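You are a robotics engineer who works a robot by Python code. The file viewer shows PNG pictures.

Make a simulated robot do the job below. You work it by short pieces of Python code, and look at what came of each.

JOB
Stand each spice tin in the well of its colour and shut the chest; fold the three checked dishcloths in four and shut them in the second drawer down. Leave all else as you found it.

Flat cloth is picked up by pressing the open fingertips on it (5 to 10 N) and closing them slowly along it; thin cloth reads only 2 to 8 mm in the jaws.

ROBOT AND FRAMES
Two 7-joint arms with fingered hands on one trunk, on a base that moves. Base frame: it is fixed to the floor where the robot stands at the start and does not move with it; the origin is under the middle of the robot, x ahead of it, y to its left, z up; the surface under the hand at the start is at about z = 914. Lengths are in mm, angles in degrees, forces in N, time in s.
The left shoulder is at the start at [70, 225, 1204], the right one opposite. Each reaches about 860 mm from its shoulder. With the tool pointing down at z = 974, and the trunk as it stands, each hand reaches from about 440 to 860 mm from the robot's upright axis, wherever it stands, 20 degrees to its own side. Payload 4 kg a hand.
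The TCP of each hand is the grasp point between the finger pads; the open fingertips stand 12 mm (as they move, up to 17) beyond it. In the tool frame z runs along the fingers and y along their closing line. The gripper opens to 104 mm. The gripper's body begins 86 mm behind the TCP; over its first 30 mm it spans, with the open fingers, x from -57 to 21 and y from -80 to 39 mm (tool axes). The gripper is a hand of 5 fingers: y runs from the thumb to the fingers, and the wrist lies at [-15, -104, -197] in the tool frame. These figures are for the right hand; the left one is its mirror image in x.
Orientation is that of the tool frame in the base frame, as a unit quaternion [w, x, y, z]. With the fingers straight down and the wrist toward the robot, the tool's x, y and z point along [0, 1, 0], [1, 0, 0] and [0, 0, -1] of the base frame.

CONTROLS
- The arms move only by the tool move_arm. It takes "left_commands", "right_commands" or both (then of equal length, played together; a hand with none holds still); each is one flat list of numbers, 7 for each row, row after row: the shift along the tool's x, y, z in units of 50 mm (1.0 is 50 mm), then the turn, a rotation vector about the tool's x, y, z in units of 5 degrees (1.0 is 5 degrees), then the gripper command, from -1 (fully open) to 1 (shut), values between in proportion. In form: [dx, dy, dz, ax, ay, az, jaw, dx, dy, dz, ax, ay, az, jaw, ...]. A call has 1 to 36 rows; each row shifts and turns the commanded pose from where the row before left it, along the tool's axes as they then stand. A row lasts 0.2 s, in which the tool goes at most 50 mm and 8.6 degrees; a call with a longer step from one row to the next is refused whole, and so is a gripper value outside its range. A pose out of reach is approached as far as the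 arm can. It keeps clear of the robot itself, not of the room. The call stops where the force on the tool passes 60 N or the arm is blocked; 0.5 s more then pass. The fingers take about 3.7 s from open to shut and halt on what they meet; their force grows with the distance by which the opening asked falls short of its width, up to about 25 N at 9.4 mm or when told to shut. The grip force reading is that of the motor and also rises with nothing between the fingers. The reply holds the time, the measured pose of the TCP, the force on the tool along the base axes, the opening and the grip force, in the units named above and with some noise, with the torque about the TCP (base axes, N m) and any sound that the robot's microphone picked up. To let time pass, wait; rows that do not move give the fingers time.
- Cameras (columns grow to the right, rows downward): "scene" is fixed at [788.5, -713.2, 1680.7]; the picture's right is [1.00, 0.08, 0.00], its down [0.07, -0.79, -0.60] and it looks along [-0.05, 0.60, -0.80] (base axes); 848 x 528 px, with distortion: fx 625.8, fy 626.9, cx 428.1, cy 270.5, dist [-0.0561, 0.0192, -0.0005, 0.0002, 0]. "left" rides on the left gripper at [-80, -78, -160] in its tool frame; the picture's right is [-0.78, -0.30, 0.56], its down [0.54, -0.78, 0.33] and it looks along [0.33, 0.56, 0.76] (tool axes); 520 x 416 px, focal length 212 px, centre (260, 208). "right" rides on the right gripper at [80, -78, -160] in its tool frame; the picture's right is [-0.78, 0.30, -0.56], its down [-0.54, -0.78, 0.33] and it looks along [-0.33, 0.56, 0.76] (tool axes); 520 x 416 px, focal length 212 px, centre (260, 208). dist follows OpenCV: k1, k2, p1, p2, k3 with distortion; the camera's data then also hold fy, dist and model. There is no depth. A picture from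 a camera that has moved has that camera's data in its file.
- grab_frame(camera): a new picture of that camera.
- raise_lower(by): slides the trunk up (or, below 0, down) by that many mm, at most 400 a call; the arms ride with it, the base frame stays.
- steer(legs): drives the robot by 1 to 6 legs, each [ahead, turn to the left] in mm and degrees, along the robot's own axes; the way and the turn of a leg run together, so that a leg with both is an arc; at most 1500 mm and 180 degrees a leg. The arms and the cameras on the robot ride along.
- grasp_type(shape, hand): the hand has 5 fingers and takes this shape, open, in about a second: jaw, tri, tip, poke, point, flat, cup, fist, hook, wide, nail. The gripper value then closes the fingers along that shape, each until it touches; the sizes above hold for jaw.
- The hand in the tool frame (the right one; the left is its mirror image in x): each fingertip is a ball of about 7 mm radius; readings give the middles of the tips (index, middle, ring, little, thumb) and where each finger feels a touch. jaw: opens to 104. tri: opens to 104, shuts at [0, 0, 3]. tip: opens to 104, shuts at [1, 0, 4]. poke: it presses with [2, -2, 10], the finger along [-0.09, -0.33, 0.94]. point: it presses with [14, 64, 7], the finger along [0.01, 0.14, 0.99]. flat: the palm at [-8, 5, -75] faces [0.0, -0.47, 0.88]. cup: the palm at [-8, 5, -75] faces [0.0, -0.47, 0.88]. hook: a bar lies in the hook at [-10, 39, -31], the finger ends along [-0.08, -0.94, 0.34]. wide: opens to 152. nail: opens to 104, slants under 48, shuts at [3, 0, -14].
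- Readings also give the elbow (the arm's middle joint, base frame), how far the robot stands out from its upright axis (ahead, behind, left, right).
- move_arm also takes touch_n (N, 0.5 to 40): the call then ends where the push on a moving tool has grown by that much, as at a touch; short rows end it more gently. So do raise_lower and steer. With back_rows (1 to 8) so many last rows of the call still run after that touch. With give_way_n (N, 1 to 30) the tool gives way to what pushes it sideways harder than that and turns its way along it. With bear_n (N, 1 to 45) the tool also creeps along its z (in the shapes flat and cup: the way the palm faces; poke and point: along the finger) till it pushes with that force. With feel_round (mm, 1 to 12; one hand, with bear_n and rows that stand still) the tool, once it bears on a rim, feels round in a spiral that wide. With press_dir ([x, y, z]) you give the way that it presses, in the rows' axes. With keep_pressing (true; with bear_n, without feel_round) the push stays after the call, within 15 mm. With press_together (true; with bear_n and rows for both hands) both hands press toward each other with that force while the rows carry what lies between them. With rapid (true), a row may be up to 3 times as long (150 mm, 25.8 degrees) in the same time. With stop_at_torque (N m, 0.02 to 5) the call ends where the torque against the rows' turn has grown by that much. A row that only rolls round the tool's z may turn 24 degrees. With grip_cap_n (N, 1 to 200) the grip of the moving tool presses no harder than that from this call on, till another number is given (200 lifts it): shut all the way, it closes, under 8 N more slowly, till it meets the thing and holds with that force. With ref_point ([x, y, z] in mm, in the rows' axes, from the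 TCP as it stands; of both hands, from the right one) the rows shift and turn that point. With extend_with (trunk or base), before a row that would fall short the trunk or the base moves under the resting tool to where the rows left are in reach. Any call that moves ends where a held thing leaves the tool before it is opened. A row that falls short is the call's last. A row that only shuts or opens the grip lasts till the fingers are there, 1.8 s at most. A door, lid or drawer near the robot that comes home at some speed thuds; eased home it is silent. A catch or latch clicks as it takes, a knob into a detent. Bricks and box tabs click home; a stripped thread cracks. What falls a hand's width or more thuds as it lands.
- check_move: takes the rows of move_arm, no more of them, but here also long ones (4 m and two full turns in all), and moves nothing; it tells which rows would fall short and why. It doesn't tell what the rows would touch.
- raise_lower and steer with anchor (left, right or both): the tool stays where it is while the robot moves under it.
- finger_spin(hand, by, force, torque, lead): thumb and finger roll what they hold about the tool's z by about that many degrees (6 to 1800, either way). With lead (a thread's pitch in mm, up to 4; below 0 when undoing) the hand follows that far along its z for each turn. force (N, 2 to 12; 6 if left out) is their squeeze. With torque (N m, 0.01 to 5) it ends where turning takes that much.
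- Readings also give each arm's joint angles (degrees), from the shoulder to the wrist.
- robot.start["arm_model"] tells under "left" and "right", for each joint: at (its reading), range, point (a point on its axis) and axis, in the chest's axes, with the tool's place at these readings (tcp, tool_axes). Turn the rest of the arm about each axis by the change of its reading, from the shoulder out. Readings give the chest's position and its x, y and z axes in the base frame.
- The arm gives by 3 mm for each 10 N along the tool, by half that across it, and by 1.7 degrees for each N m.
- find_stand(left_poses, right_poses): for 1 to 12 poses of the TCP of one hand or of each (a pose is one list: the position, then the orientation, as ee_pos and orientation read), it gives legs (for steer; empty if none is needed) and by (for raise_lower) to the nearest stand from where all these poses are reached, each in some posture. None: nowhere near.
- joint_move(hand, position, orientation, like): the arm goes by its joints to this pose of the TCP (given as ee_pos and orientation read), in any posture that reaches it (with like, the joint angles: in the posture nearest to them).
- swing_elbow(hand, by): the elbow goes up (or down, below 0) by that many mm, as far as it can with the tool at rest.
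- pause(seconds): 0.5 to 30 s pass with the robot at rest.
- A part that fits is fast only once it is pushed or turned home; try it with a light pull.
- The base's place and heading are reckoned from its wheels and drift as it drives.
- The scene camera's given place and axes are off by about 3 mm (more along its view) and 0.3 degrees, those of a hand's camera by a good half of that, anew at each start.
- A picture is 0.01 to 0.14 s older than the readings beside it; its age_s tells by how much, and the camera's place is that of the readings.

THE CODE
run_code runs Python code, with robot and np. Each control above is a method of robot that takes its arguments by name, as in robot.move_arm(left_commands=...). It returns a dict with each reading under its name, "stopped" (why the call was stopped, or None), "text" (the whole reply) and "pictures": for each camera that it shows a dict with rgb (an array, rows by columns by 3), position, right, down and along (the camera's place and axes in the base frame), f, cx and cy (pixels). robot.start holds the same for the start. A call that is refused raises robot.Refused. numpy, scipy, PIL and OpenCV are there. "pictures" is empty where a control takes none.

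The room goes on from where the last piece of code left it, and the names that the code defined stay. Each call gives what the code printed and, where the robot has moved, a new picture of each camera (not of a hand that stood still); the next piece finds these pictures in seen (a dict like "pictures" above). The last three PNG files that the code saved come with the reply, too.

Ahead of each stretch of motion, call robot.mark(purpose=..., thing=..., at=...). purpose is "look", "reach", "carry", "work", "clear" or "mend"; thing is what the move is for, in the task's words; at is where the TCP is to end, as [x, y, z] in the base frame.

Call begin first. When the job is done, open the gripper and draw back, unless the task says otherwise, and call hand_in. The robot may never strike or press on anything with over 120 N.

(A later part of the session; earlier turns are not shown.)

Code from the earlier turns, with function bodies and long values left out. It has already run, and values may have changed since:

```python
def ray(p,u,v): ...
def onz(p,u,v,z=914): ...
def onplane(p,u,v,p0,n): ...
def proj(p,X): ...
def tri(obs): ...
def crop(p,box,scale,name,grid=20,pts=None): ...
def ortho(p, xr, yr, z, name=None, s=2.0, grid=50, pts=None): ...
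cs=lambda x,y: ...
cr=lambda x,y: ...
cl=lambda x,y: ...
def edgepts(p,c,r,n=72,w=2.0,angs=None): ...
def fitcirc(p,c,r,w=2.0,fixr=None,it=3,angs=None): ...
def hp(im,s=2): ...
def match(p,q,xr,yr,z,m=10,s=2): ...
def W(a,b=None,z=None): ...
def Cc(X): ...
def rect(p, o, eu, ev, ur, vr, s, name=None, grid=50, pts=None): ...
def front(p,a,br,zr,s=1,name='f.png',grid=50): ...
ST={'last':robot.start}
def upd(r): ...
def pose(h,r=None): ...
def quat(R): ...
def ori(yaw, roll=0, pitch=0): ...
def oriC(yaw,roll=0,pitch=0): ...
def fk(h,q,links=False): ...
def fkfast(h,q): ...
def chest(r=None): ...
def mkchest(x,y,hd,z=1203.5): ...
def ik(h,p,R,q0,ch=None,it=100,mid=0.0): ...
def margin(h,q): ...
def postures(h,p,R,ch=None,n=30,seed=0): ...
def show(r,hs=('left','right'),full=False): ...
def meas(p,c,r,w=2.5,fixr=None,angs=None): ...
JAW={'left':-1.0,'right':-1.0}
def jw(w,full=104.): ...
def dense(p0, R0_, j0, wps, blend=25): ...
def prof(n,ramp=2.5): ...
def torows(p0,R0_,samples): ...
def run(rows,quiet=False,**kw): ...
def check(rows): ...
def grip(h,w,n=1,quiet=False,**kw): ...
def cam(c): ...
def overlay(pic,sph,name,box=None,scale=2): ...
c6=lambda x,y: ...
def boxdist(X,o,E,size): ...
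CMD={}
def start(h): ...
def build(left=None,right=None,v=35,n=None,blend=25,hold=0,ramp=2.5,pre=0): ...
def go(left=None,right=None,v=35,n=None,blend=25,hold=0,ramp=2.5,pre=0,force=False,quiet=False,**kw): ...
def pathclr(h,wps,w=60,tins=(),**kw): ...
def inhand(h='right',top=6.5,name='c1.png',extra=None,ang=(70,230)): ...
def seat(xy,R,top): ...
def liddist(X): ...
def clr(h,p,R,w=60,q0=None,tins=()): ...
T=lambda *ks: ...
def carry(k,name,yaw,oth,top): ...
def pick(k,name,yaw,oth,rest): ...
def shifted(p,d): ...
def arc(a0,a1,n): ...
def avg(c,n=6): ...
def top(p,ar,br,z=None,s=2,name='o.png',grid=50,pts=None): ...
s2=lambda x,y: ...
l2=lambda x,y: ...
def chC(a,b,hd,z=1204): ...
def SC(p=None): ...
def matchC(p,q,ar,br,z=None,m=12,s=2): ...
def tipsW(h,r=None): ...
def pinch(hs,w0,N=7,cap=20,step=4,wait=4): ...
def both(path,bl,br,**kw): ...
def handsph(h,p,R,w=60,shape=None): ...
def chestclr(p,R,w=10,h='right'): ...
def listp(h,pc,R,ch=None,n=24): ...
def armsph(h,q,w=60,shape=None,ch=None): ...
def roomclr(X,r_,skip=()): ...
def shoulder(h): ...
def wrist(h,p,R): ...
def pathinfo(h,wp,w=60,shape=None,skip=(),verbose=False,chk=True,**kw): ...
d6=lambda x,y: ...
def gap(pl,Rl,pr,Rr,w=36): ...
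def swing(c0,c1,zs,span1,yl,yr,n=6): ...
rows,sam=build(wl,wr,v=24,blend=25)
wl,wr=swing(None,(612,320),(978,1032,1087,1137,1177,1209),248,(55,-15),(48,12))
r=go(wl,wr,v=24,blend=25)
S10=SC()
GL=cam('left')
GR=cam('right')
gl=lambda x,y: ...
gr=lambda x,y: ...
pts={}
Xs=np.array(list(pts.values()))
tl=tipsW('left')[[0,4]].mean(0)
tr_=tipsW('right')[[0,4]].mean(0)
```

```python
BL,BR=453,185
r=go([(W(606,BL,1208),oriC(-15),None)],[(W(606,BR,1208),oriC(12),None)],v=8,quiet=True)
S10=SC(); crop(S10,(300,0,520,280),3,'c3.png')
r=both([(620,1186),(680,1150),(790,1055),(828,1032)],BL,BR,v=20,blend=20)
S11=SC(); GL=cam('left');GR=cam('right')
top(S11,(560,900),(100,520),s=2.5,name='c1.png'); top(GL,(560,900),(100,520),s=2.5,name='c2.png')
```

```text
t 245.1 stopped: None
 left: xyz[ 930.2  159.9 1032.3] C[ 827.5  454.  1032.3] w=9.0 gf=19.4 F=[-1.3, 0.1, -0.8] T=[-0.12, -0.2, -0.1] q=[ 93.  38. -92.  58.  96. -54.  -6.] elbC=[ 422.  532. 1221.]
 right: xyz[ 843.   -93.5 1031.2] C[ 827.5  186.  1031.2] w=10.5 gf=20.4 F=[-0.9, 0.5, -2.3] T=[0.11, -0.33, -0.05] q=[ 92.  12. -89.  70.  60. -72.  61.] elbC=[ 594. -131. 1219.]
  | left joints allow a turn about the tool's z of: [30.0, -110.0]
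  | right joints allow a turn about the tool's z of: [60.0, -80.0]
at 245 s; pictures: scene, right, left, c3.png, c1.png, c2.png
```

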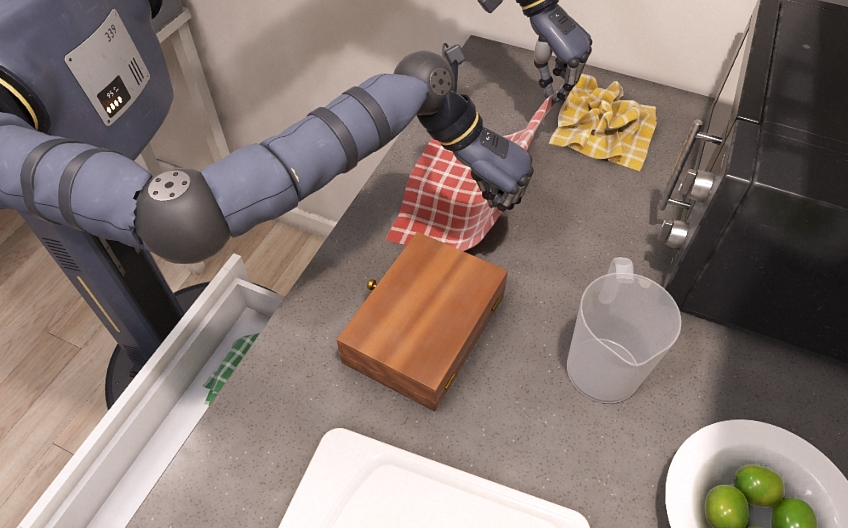

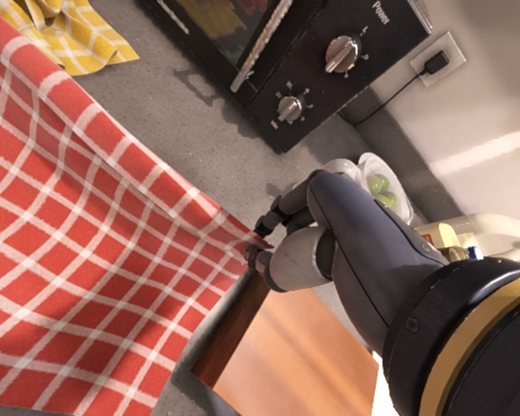

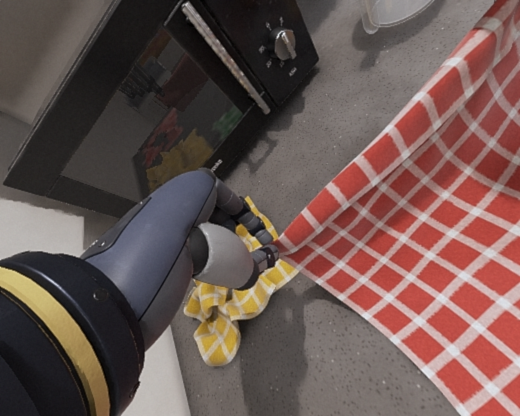

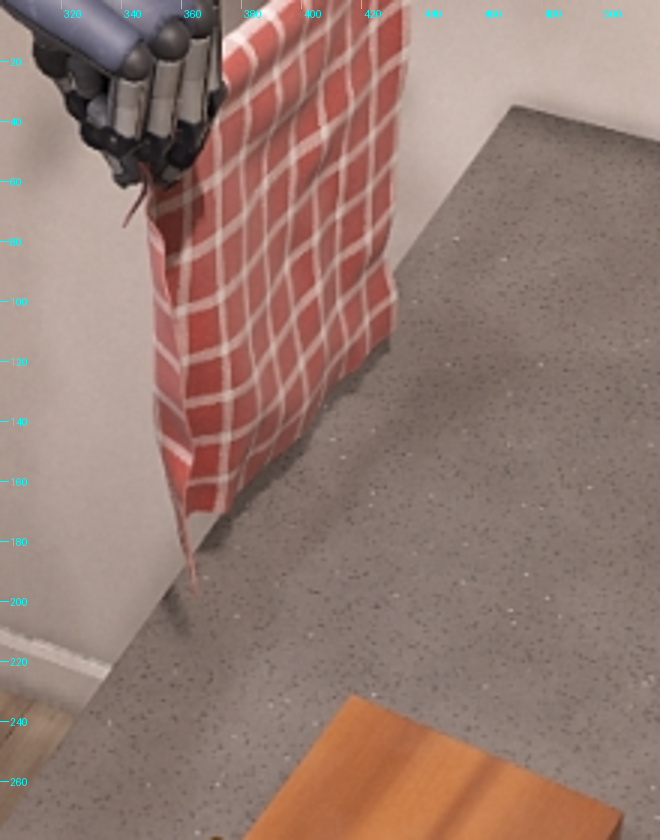

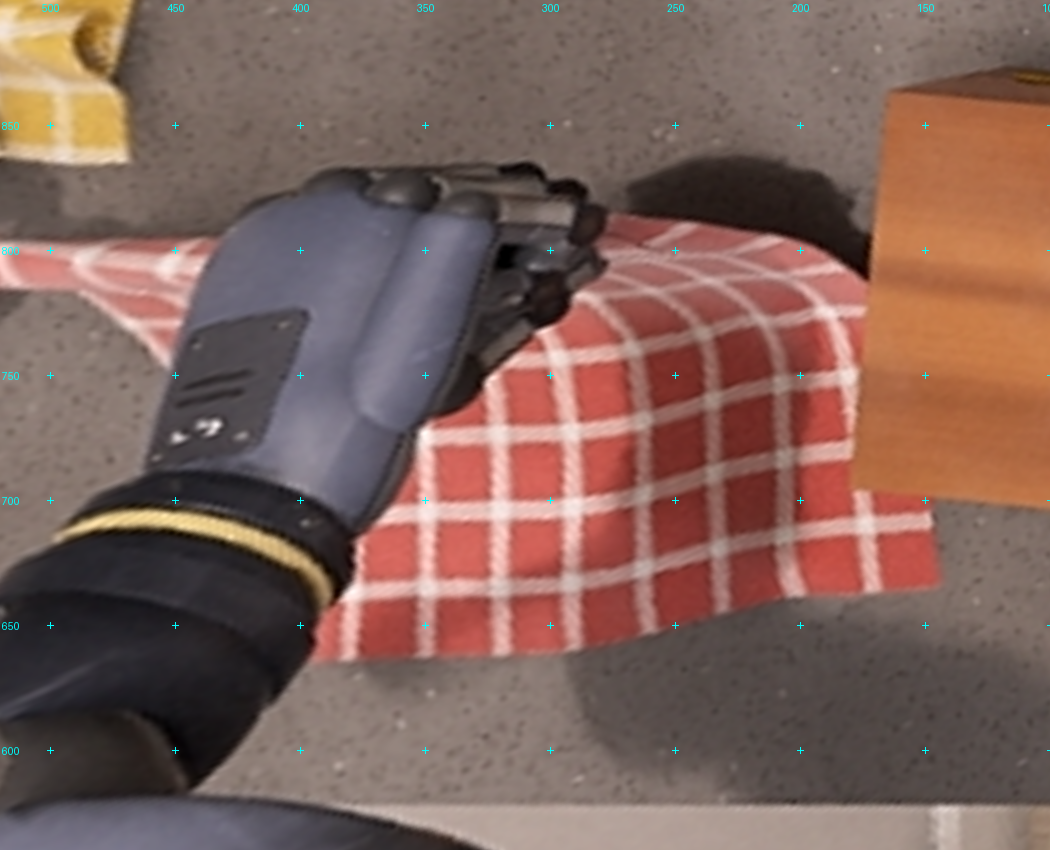

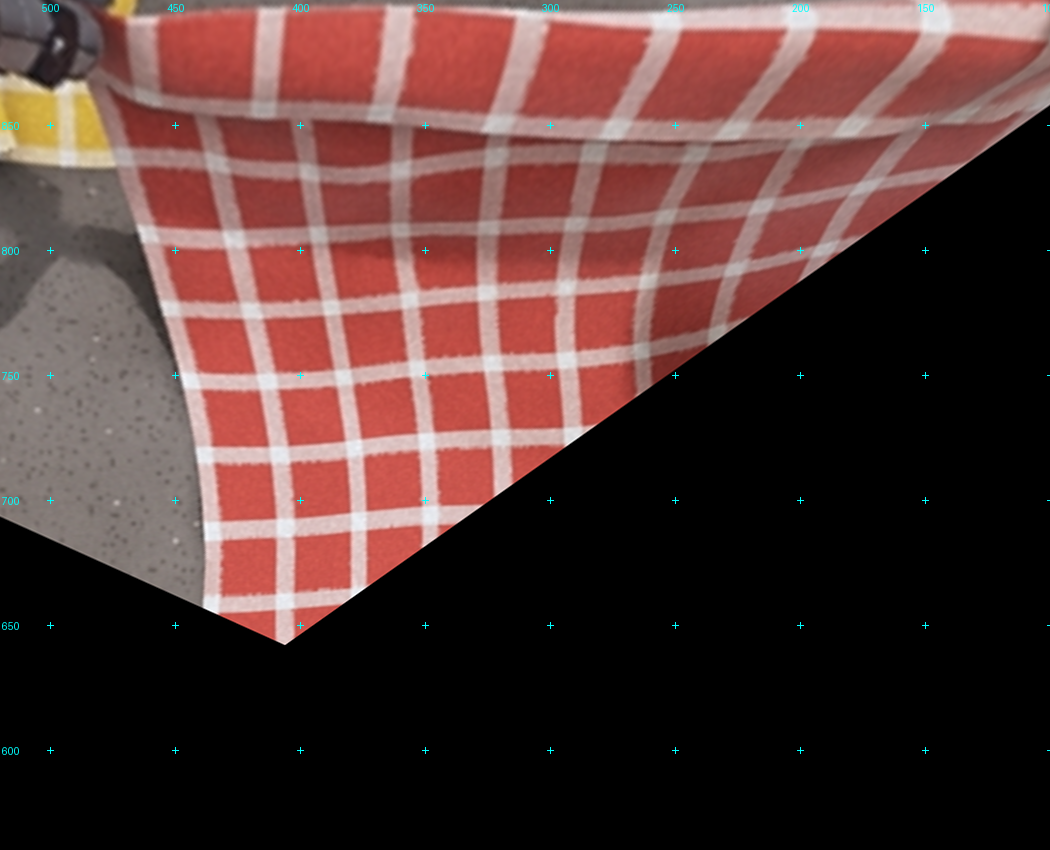

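```python
for yaw in (-5,3,12):
    for roll in (-20,-28,-35):
        print(yaw,roll,chestclr(W(709,168,926),oriC(yaw,roll),2),chestclr(W(696,167,926),oriC(yaw,roll),30),round(gap(W(673,428,926),oriC(-10,-10),W(709,168,926),oriC(yaw,roll))),ik('right',W(709,168,926),oriC(yaw,roll),ST['last']['right_joint angles'])[0].round())
```

```text
-5 -20 (6.6, 21) (15.1, 20) 66 [  87.    1. -102.   80.   53.  -99.   89.]
-5 -28 (13.7, 21) (20.5, 21) 68 [  87.   -4. -105.   73.   55. -102.   84.]
-5 -35 (20.5, 21) (25.6, 21) 57 [  87.   -9. -107.   67.   56. -105.   79.]
3 -20 (6.2, 21) (14.1, 21) 66 [  88.    4. -103.   85.   51.  -95.   85.]
3 -28 (14.5, 21) (20.2, 21) 65 [  88.   -1. -105.   79.   52.  -99.   80.]
3 -35 (21.8, 21) (26.3, 21) 68 [  88.   -6. -108.   74.   53. -102.   76.]
12 -20 (7.2, 21) (12.9, 21) 75 [  88.    7. -103.   90.   49.  -90.   79.]
12 -28 (15.9, 21) (20.5, 21) 72 [  89.    2. -106.   85.   50.  -94.   76.]
12 -35 (23.5, 21) (27.5, 21) 77 [  89.   -3. -109.   81.   50.  -98.   73.]
at 245 s; pictures: none, as the robot has not moved
```

```python
RRf=oriC(12,-30);RLf=oriC(-9,-10)
wl=[(W(745,438,1018),RLf,None),(W(688,429,975),None,None),(W(673,427,945),None,None),(W(673,427,925.7),None,None)]
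wr=[(W(772,174,1022),RRf,None),(W(720,167,980),None,None),(W(708,166,945),None,None),(W(708,166,925.2),None,None)]
rows,sam=build(wl,wr,v=16,blend=20,ramp=4)
print(min(chestclr(p,R,2)[0] for p,R,_ in sam['right']),min(gap(a[0],a[1],b[0],b[1]) for a,b in zip(sam['left'],sam['right'])),max(round(np.linalg.norm(a[0]-b[0])) for a,b in zip(sam['left'],sam['right'])))
r=go(wl,wr,v=16,blend=20,ramp=4)
S11=SC(); GL=cam('left');GR=cam('right')
top(GL,(590,850),(100,500),s=2.5,name='c1.png',z=918); top(GR,(590,850),(100,500),s=2.5,name='c2.png',z=918)
```

```text
16.2 60.64255747817653 268
t 250.0 stopped: None
 left: xyz[775.  184.6 927.2] C[672.7 426.9 927.2] w=9.0 gf=19.9 F=[-1.5, 0.6, 2.0] T=[-0.07, -0.22, 0.03] q=[ 86.  63. -99. 100.  80. -40.  25.] elbC=[ 299.  611. 1188.]
 right: xyz[723.5 -73.3 927. ] C[707.9 166.2 927. ] w=10.5 gf=20.0 F=[-2.0, 0.6, 4.5] T=[0.13, -0.13, 0.12] q=[  90.    1. -107.   84.   50.  -95.   76.] elbC=[ 586.  -69. 1196.]
  | left joints allow a turn about the tool's z of: [160.0, -170.0]
  | right joints allow a turn about the tool's z of: [60.0, -130.0]
at 250 s; pictures: scene, right, left, c1.png, c2.png
```

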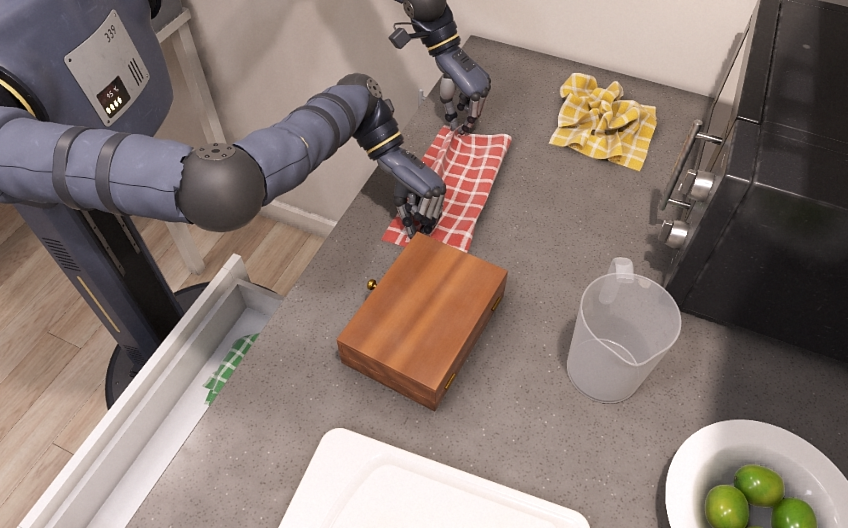

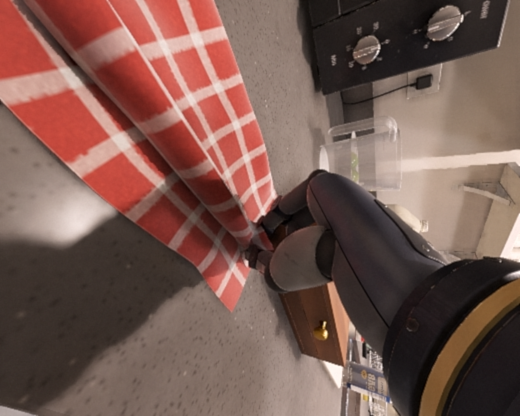

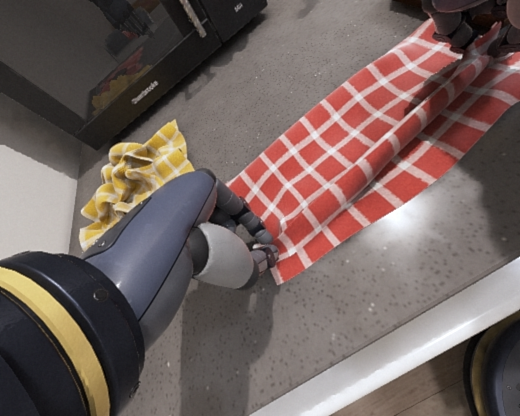

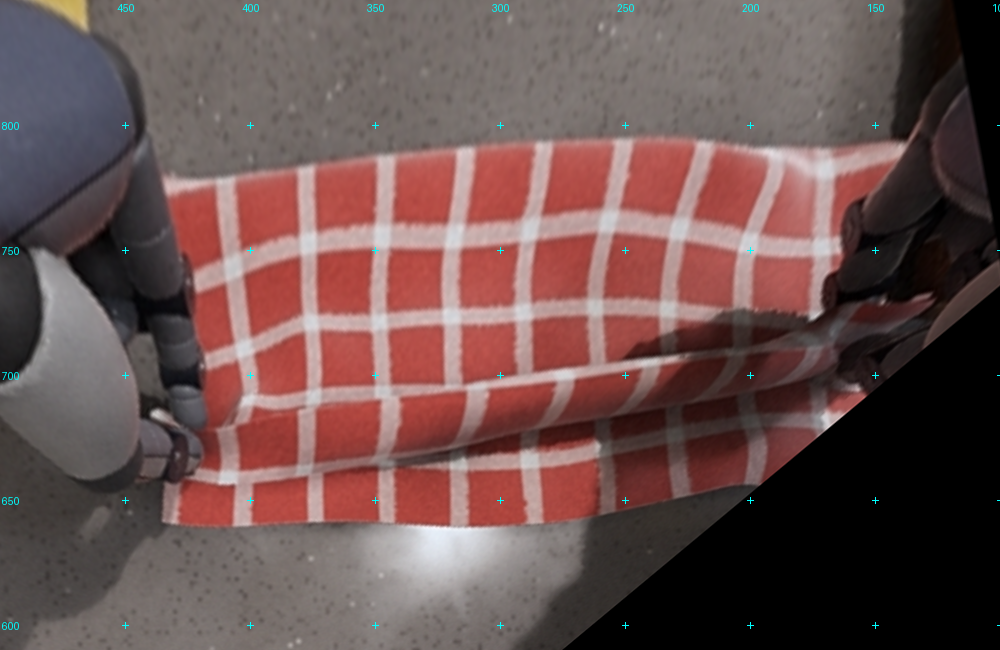

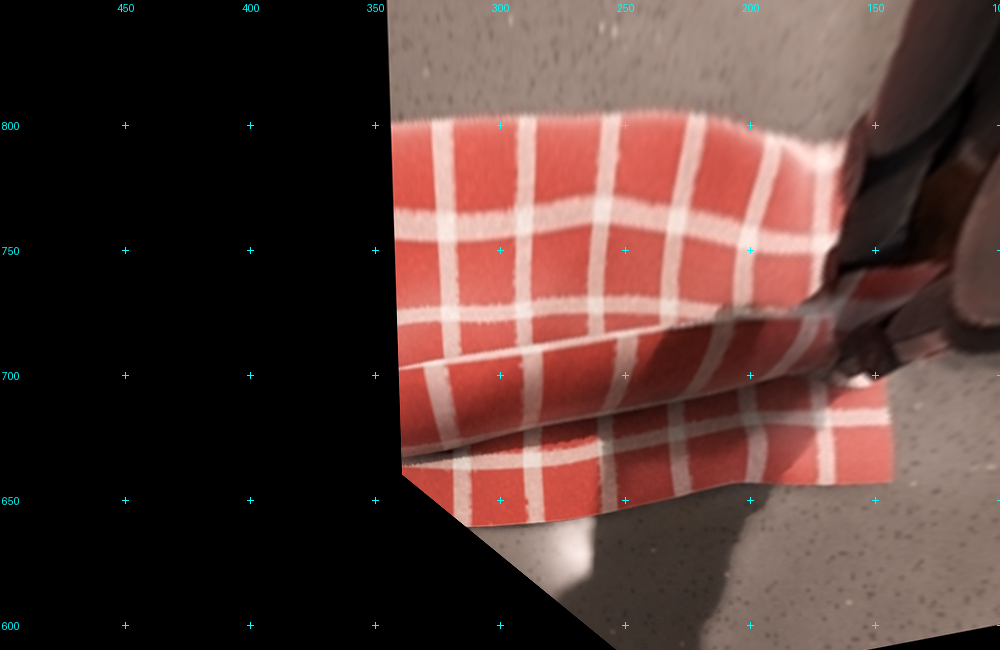

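```python
def release(spec,n=8):
    rows={}
    for h,(w1,sh) in spec.items():
        c=[0,0,0,0,0,0,jw(14)]
        for i in range(1,n+1): c+=[0,sh/n/50,0,0,0,0,jw(14+(w1-14)*i/n)]
        c+=[0,0,0,0,0,0,jw(w1)]; rows[h]=c
    r=run(rows); CMD.clear(); return r
r=release({'left':(30,-6),'right':(52,-14)})
GL=cam('left');GR=cam('right')
top(GL,(590,850),(100,500),s=2.5,name='c1.png',z=918); top(GR,(590,850),(100,500),s=2.5,name='c2.png',z=918)
```

```text
t 253.8 stopped: None
 left: xyz[769.3 187.6 926.7] C[666.3 427.8 926.7] w=20.8 gf=1.7 F=[-0.6, 0.5, 1.8] T=[0.03, -0.1, 0.0] q=[ 86.  64. -99. 101.  80. -40.  25.] elbC=[ 293.  613. 1188.]
 right: xyz[708.8 -72.  925.8] C[693.6 162.7 925.8] w=55.5 gf=0.0 F=[-0.2, 0.4, 0.3] T=[-0.03, -0.13, -0.03] q=[  90.    1. -107.   88.   50.  -97.   78.] elbC=[ 587.  -72. 1195.]
  | right_touch: [-, -, -, -, [2.7, -38.5, 11.9]]
  | left joints allow a turn about the tool's z of: [160.0, -170.0]
  | right joints allow a turn about the tool's z of: [60.0, -140.0]
at 254 s; pictures: scene, right, left, c1.png, c2.png
```

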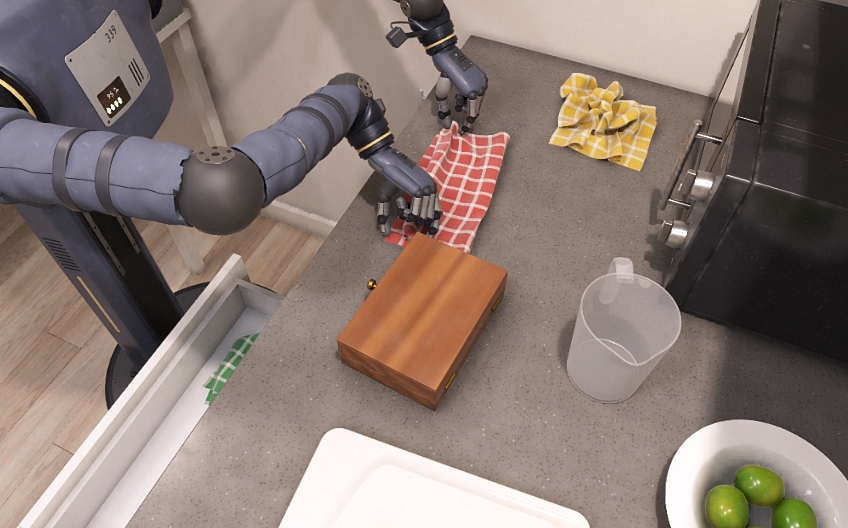

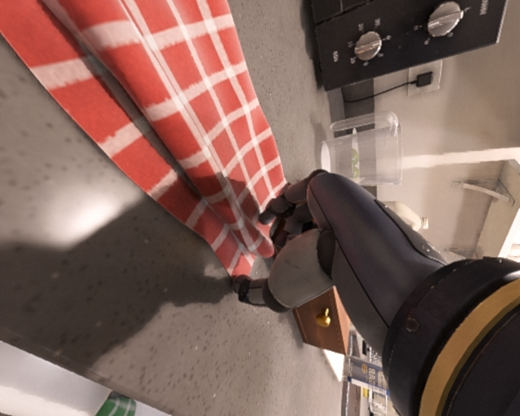

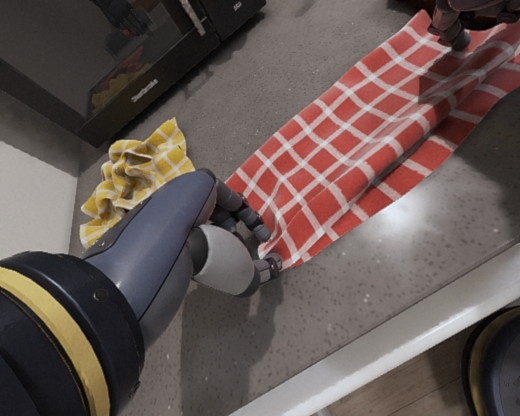

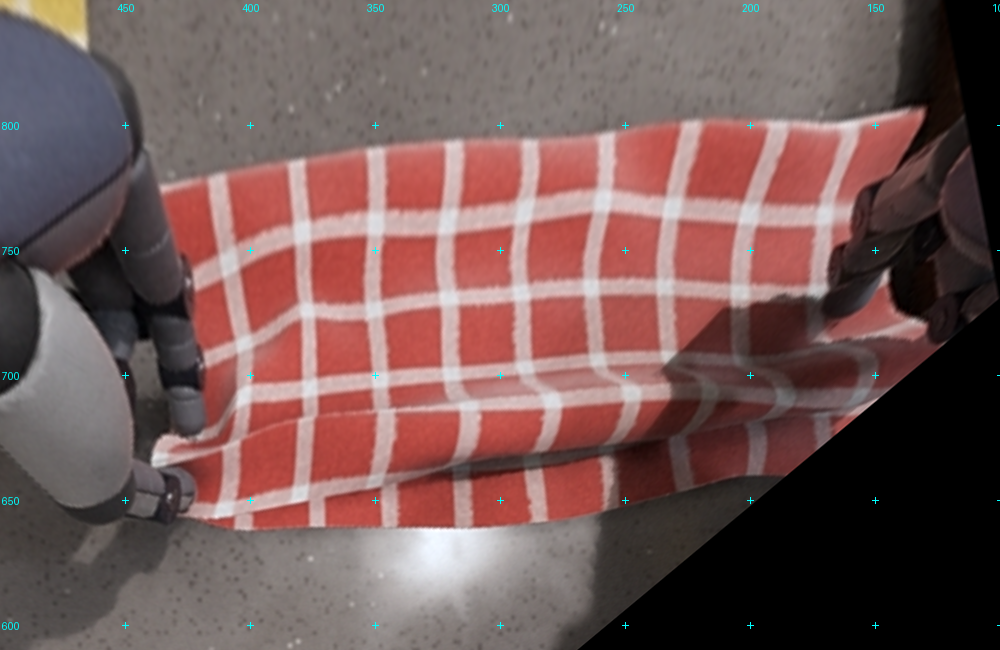

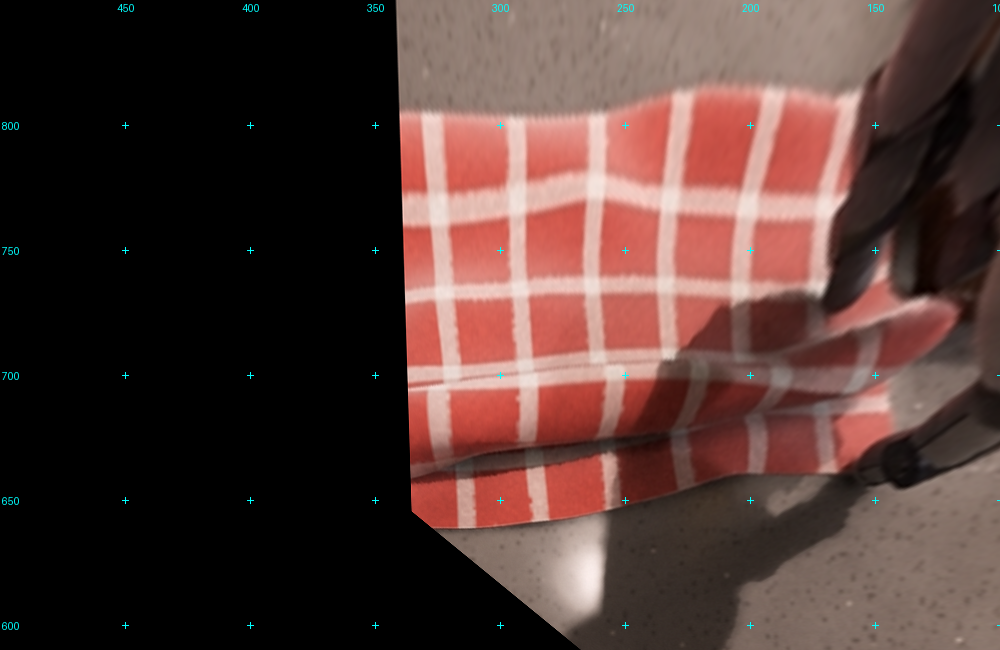

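```python
robot.mark(purpose='work',thing='red dishcloth',at=list(map(float,W(690,215,926))))
Rs=oriC(7,0)
wl=[(W(666,428,960),None,None),(W(680,470,1020),oriC(0),None)]
wr=[(W(692,166,958),None,jw(22)),(W(700,212,962),Rs,None),(W(700,212,946),None,None)]
r=go(wl,wr,v=20,blend=10)
GL=cam('left');GR=cam('right'); pts=Cc(tipsW('right')[[0,4]]); print(pts)
top(GL,(590,850),(100,500),s=2.5,name='c1.png',z=918,pts=pts); top(GR,(590,850),(100,500),s=2.5,name='c2.png',z=918,pts=pts)
```

```text
t 257.8 stopped: None
 left: xyz[ 795.5  223.2 1017.4] C[ 679.5  470.  1017.4] w=29.5 gf=0.0 F=[-1.3, 0.9, -1.0] T=[-0.06, -0.29, -0.09] q=[ 96.  64. -95. 103.  72. -57.  34.] elbC=[ 292.  614. 1218.]
 right: xyz[731.1 -27.3 945.2] C[700.2 212.2 945.2] w=22.0 gf=0.1 F=[-0.4, -0.4, -2.2] T=[0.13, -0.14, 0.03] q=[ 85.  10. -95.  92.  48. -83.  90.] elbC=[ 593. -123. 1175.]
  | left joints allow a turn about the tool's z of: [170.0, -170.0]
  | right joints allow a turn about the tool's z of: [90.0, -150.0]
[[717.  214.  940.6]
 [680.8 210.8 942.3]]
at 258 s; pictures: scene, right, left, c1.png, c2.png
```

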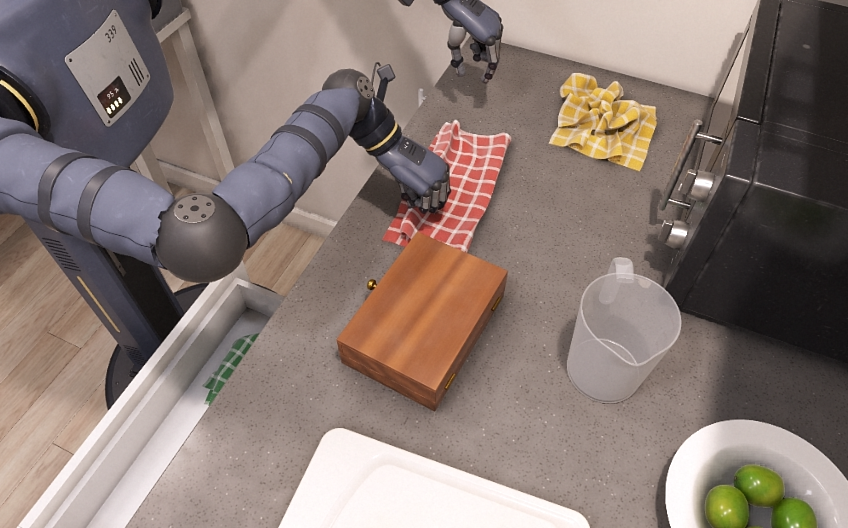

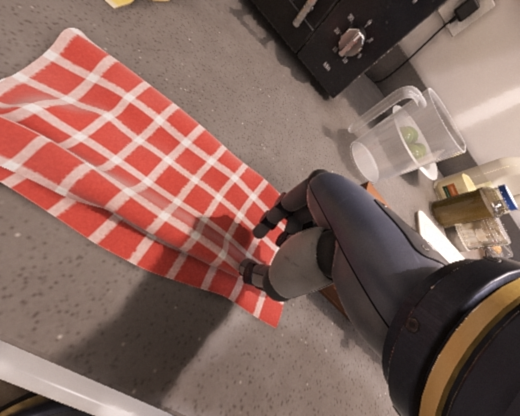

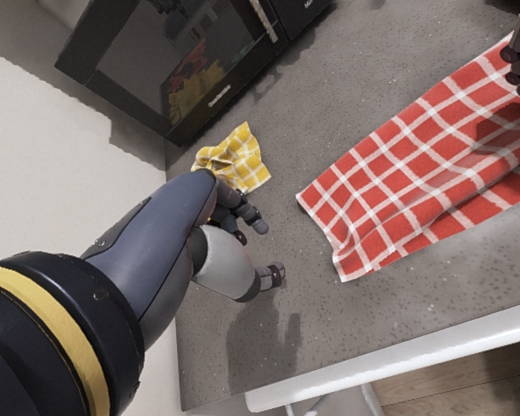

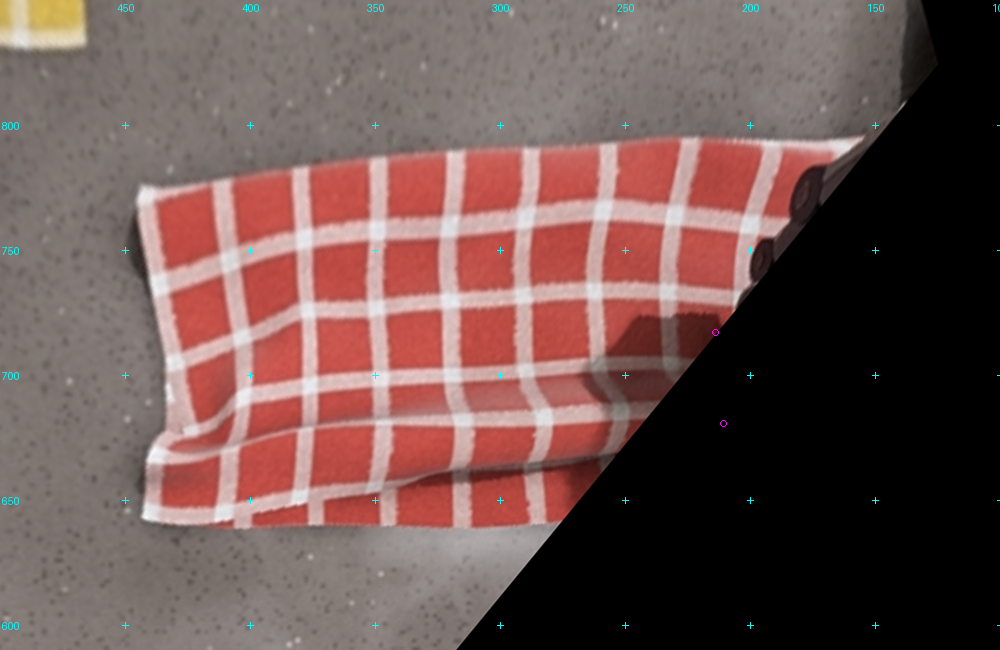

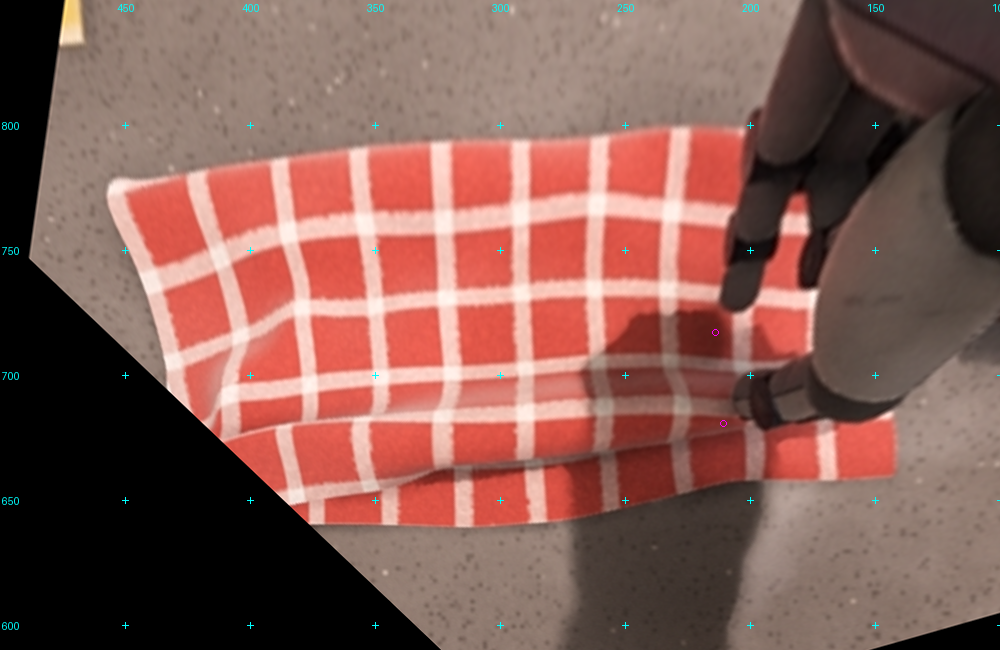

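```python
robot.mark(purpose='mend',thing='red dishcloth',at=list(map(float,W(683,205,926))))
r=go(right=[(W(686,205,944),Rs,jw(34)),(W(686,205,929),None,None)],v=5,blend=4,quiet=True)
r=grip('right',None,grip_cap_n=20)
r=go(right=[(W(682,205,946),None,None),(W(655,203,948),None,None),(W(655,203,939),None,None),(W(672,204,931),None,None),(W(684,205,928),None,None)],v=8,blend=6)
GL=cam('left');GR=cam('right'); crop(GR,(100,150,320,350),4.5,'c1.png'); top(GR,(590,850),(100,500),s=2.5,name='c2.png',z=918)
```

```text
t 262.2 stopped: None
 right: xyz[715.6 -29.8 929.3] C[686.3 204.8 929.3] w=0.0 gf=19.9 F=[-2.0, -1.0, -0.8] T=[0.28, -0.31, 0.02] q=[ 84.  12. -97.  96.  46. -83.  93.] elbC=[ 593. -131. 1168.]
  | left_mean force: [-1.86, 1.05, -0.33]
  | right_mean force: [-2.02, -1.0, -0.78]
  | right joints allow a turn about the tool's z of: [100.0, -170.0]
t 265.3 stopped: None
 right: xyz[712.9 -28.4 928.4] C[683.3 205.2 928.4] w=0.0 gf=19.8 F=[-2.7, 0.0, 0.9] T=[0.09, -0.42, 0.04] q=[ 84.  12. -97.  96.  46. -83.  93.] elbC=[ 593. -131. 1167.]
  | right joints allow a turn about the tool's z of: [110.0, -170.0]
at 265 s; pictures: scene, right, c1.png, c2.png
```

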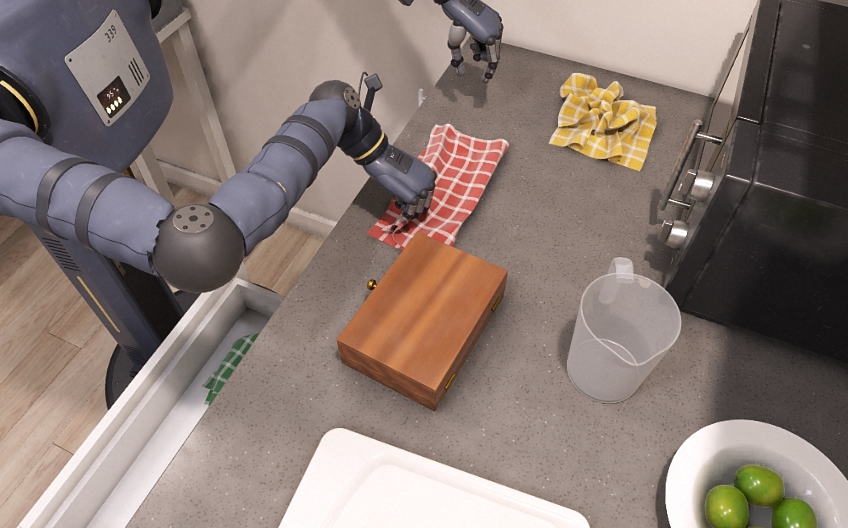

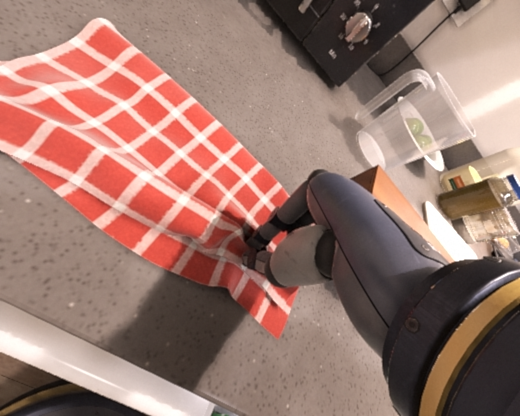

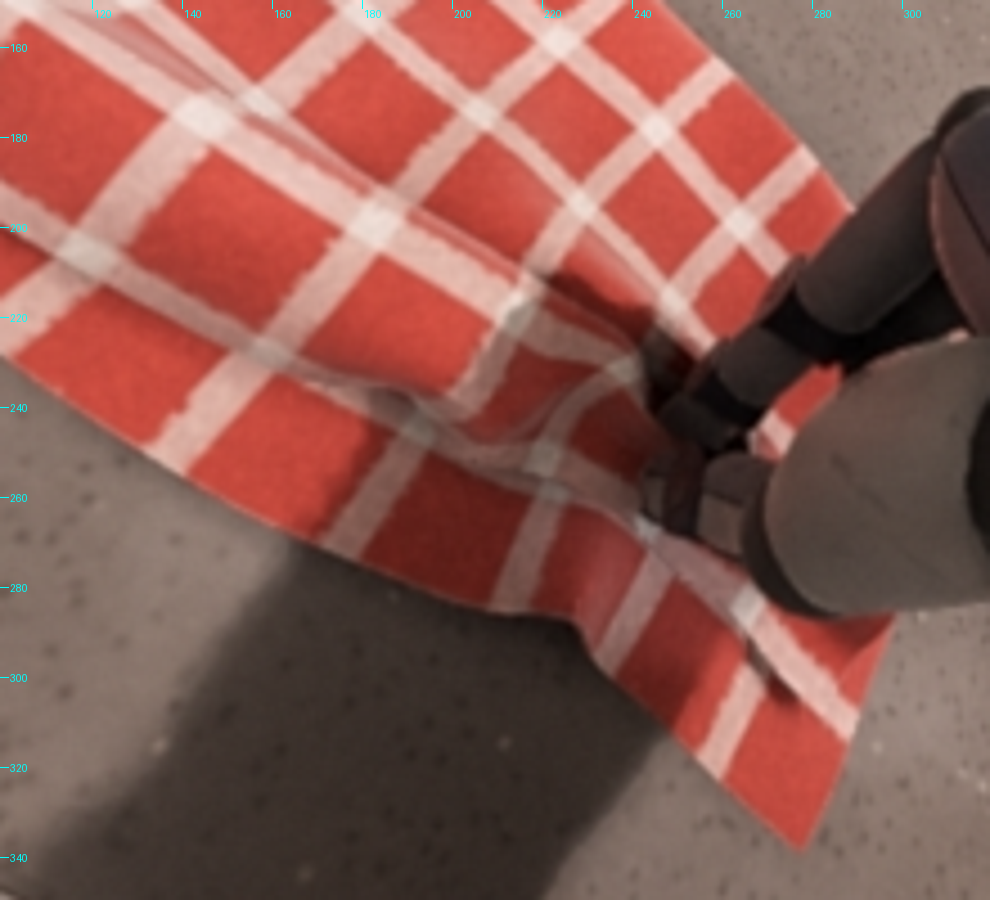

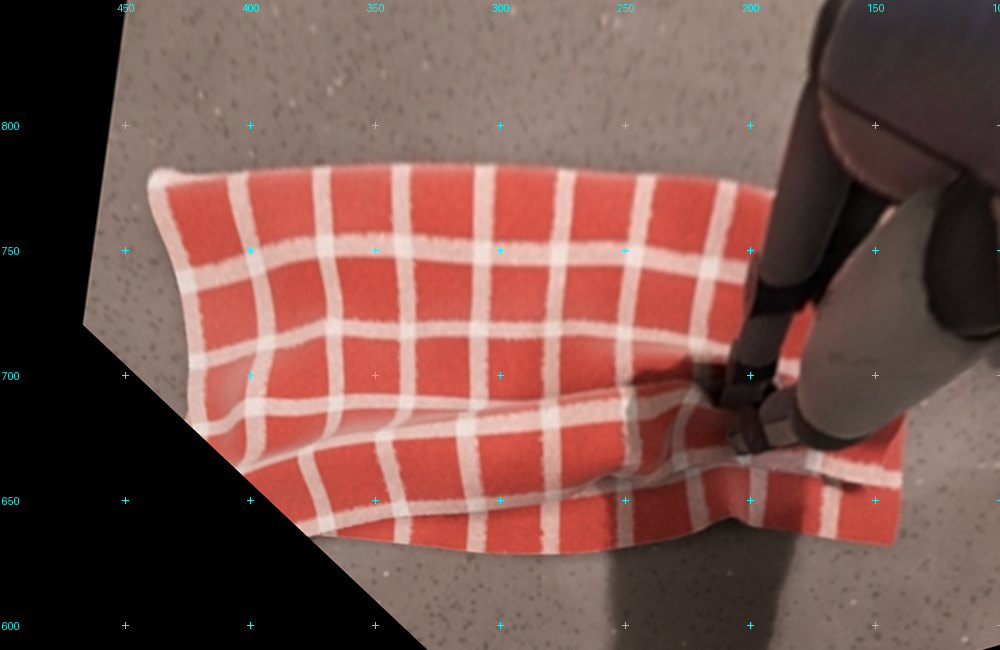

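```python
p=SC()
top(p,(560,1060),(80,740),916,1.6,'t1.png',grid=50)
print(Cc(pose('right')[0]), Cc(pose('left')[0]), JAW, CMD.keys())
```

```text
[683.3 205.2 928.4] [ 679.7  470.  1018.1] {'left': 0.42307692307692313, 'right': 1.0} dict_keys([])
at 265 s; pictures: t1.png
```

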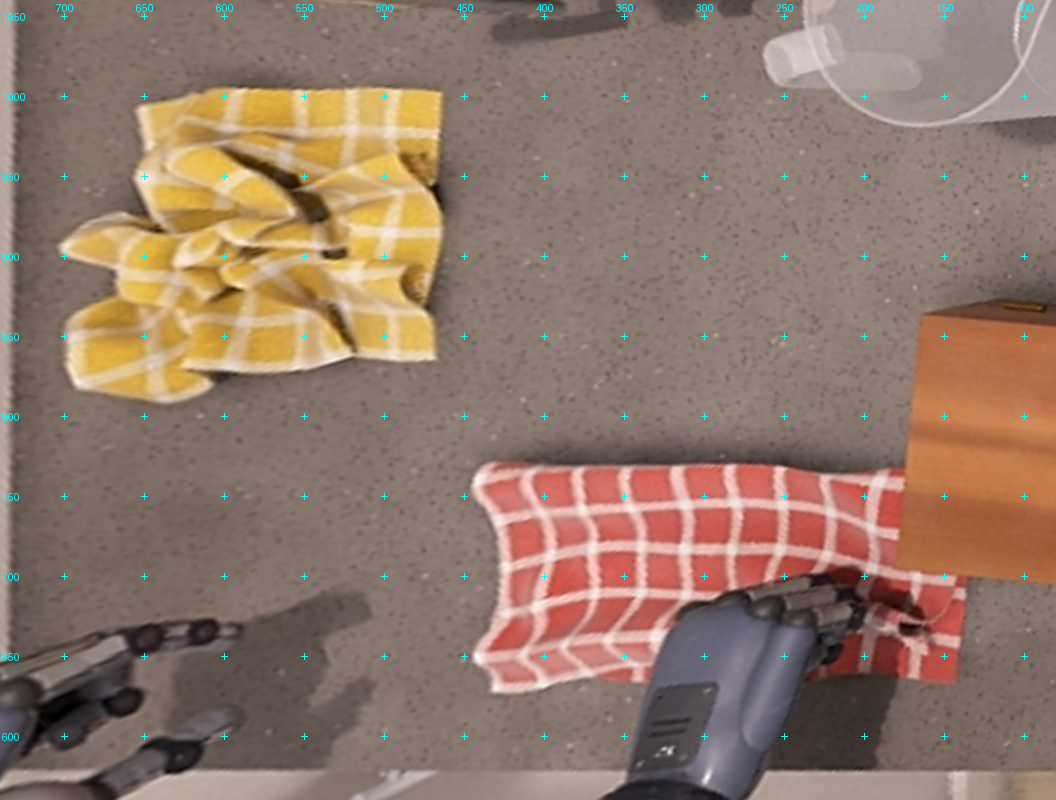

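```python
from PIL import Image
pr=cam('right'); pl=cam('left')
Image.fromarray(pr['rgb']).resize((1040,832),Image.LANCZOS).save('r.png')
Image.fromarray(pl['rgb']).resize((1040,832),Image.LANCZOS).save('l.png')
Image.fromarray(p['rgb']).resize((1272,792),Image.LANCZOS).save('s.png')
print([Cc(t).round(0) for t in tipsW('right')])
```

```text
[array([687., 208., 924.]), array([683., 196., 987.]), array([683., 180., 994.]), array([683., 168., 999.]), array([673., 203., 924.])]
at 265 s; pictures: r.png, l.png, s.png
```

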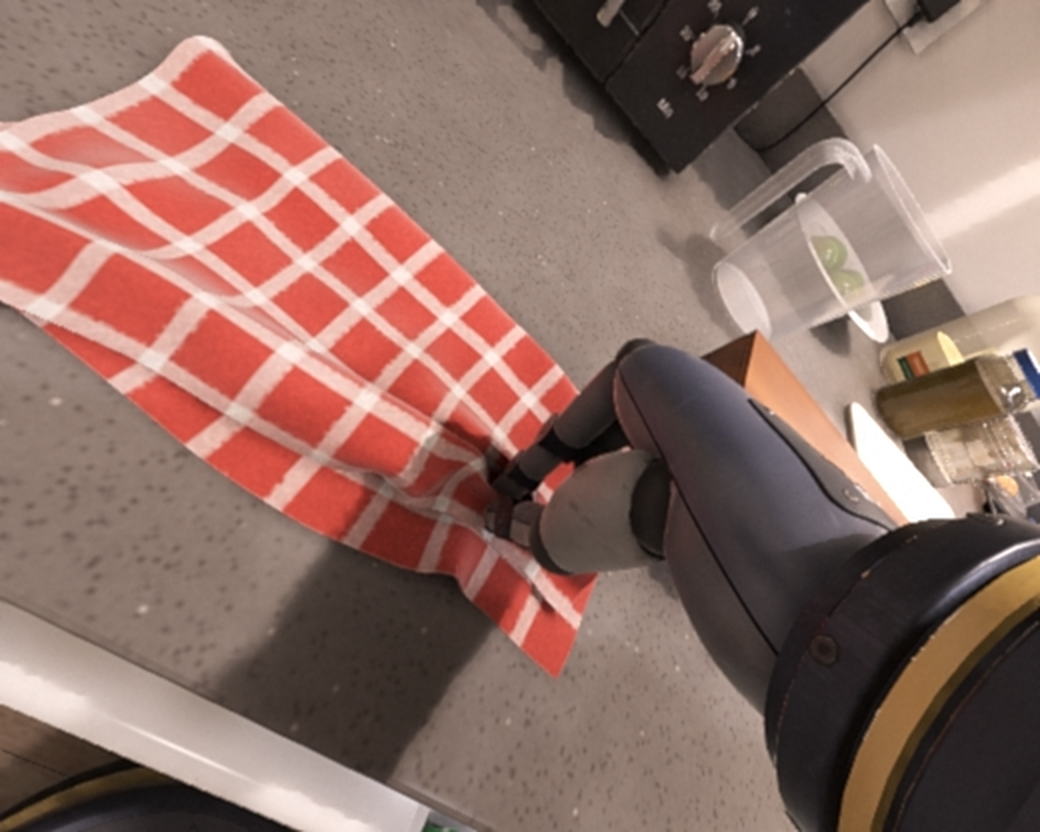

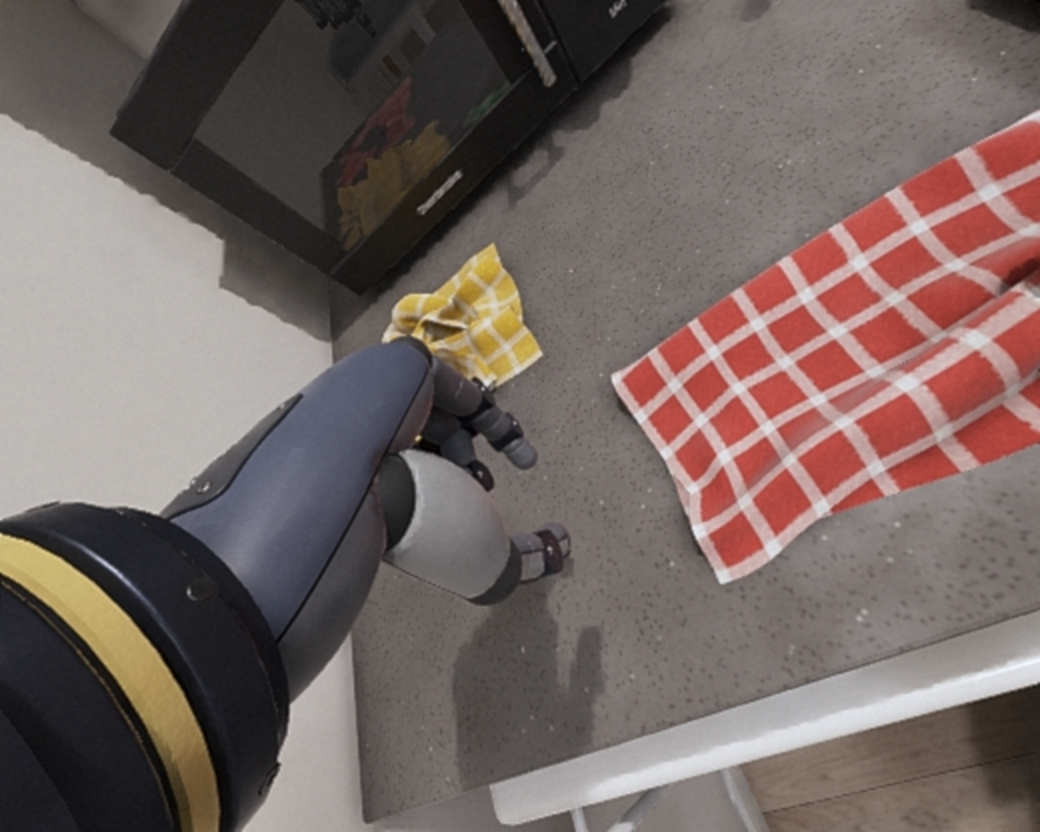

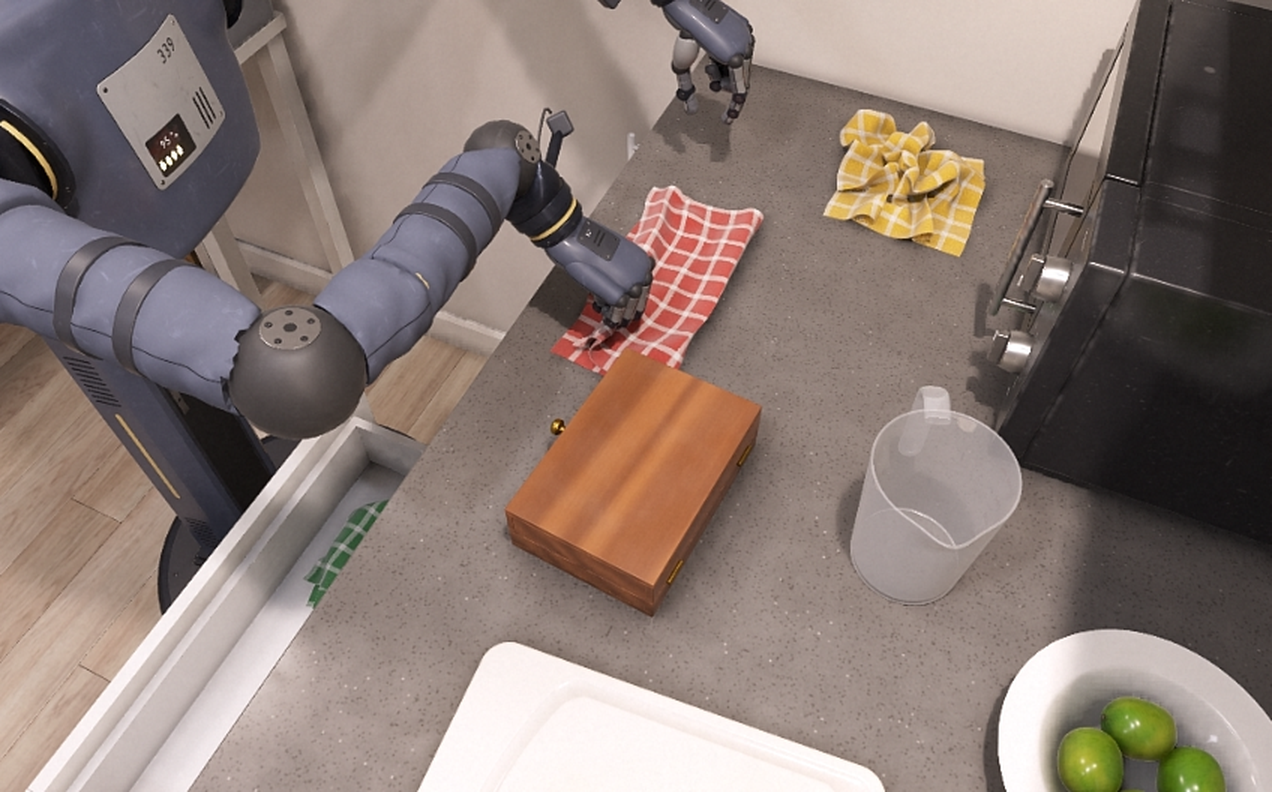

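```python
robot.mark(purpose="clear", thing="red checked dishcloth", at=[float(x) for x in W(671,204,927)])
r=release({'right':(38,-12)})
print(Cc(pose('right')[0]),[Cc(t).round(0) for t in tipsW('right')])
p=SC()
top(p,(580,830),(100,480),918,2.6,'t1.png',grid=50)
pr=cam('right'); top(pr,(580,830),(100,480),918,2.6,'t2.png',grid=50)
```

```text
t 268.4 stopped: None
 right: xyz[701.7 -26.7 928. ] C[672.2 203.2 928. ] w=40.2 gf=3.3 F=[-0.6, 1.3, -0.1] T=[0.05, -0.18, -0.09] q=[ 84.  12. -97.  99.  45. -85.  95.] elbC=[ 592. -132. 1165.]
  | right joints allow a turn about the tool's z of: [110.0, -190.0]
[672.2 203.2 928. ] [array([698., 206., 924.]), array([670., 194., 974.]), array([668., 177., 983.]), array([667., 166., 989.]), array([644., 200., 925.])]
at 268 s; pictures: scene, right, t1.png, t2.png
```

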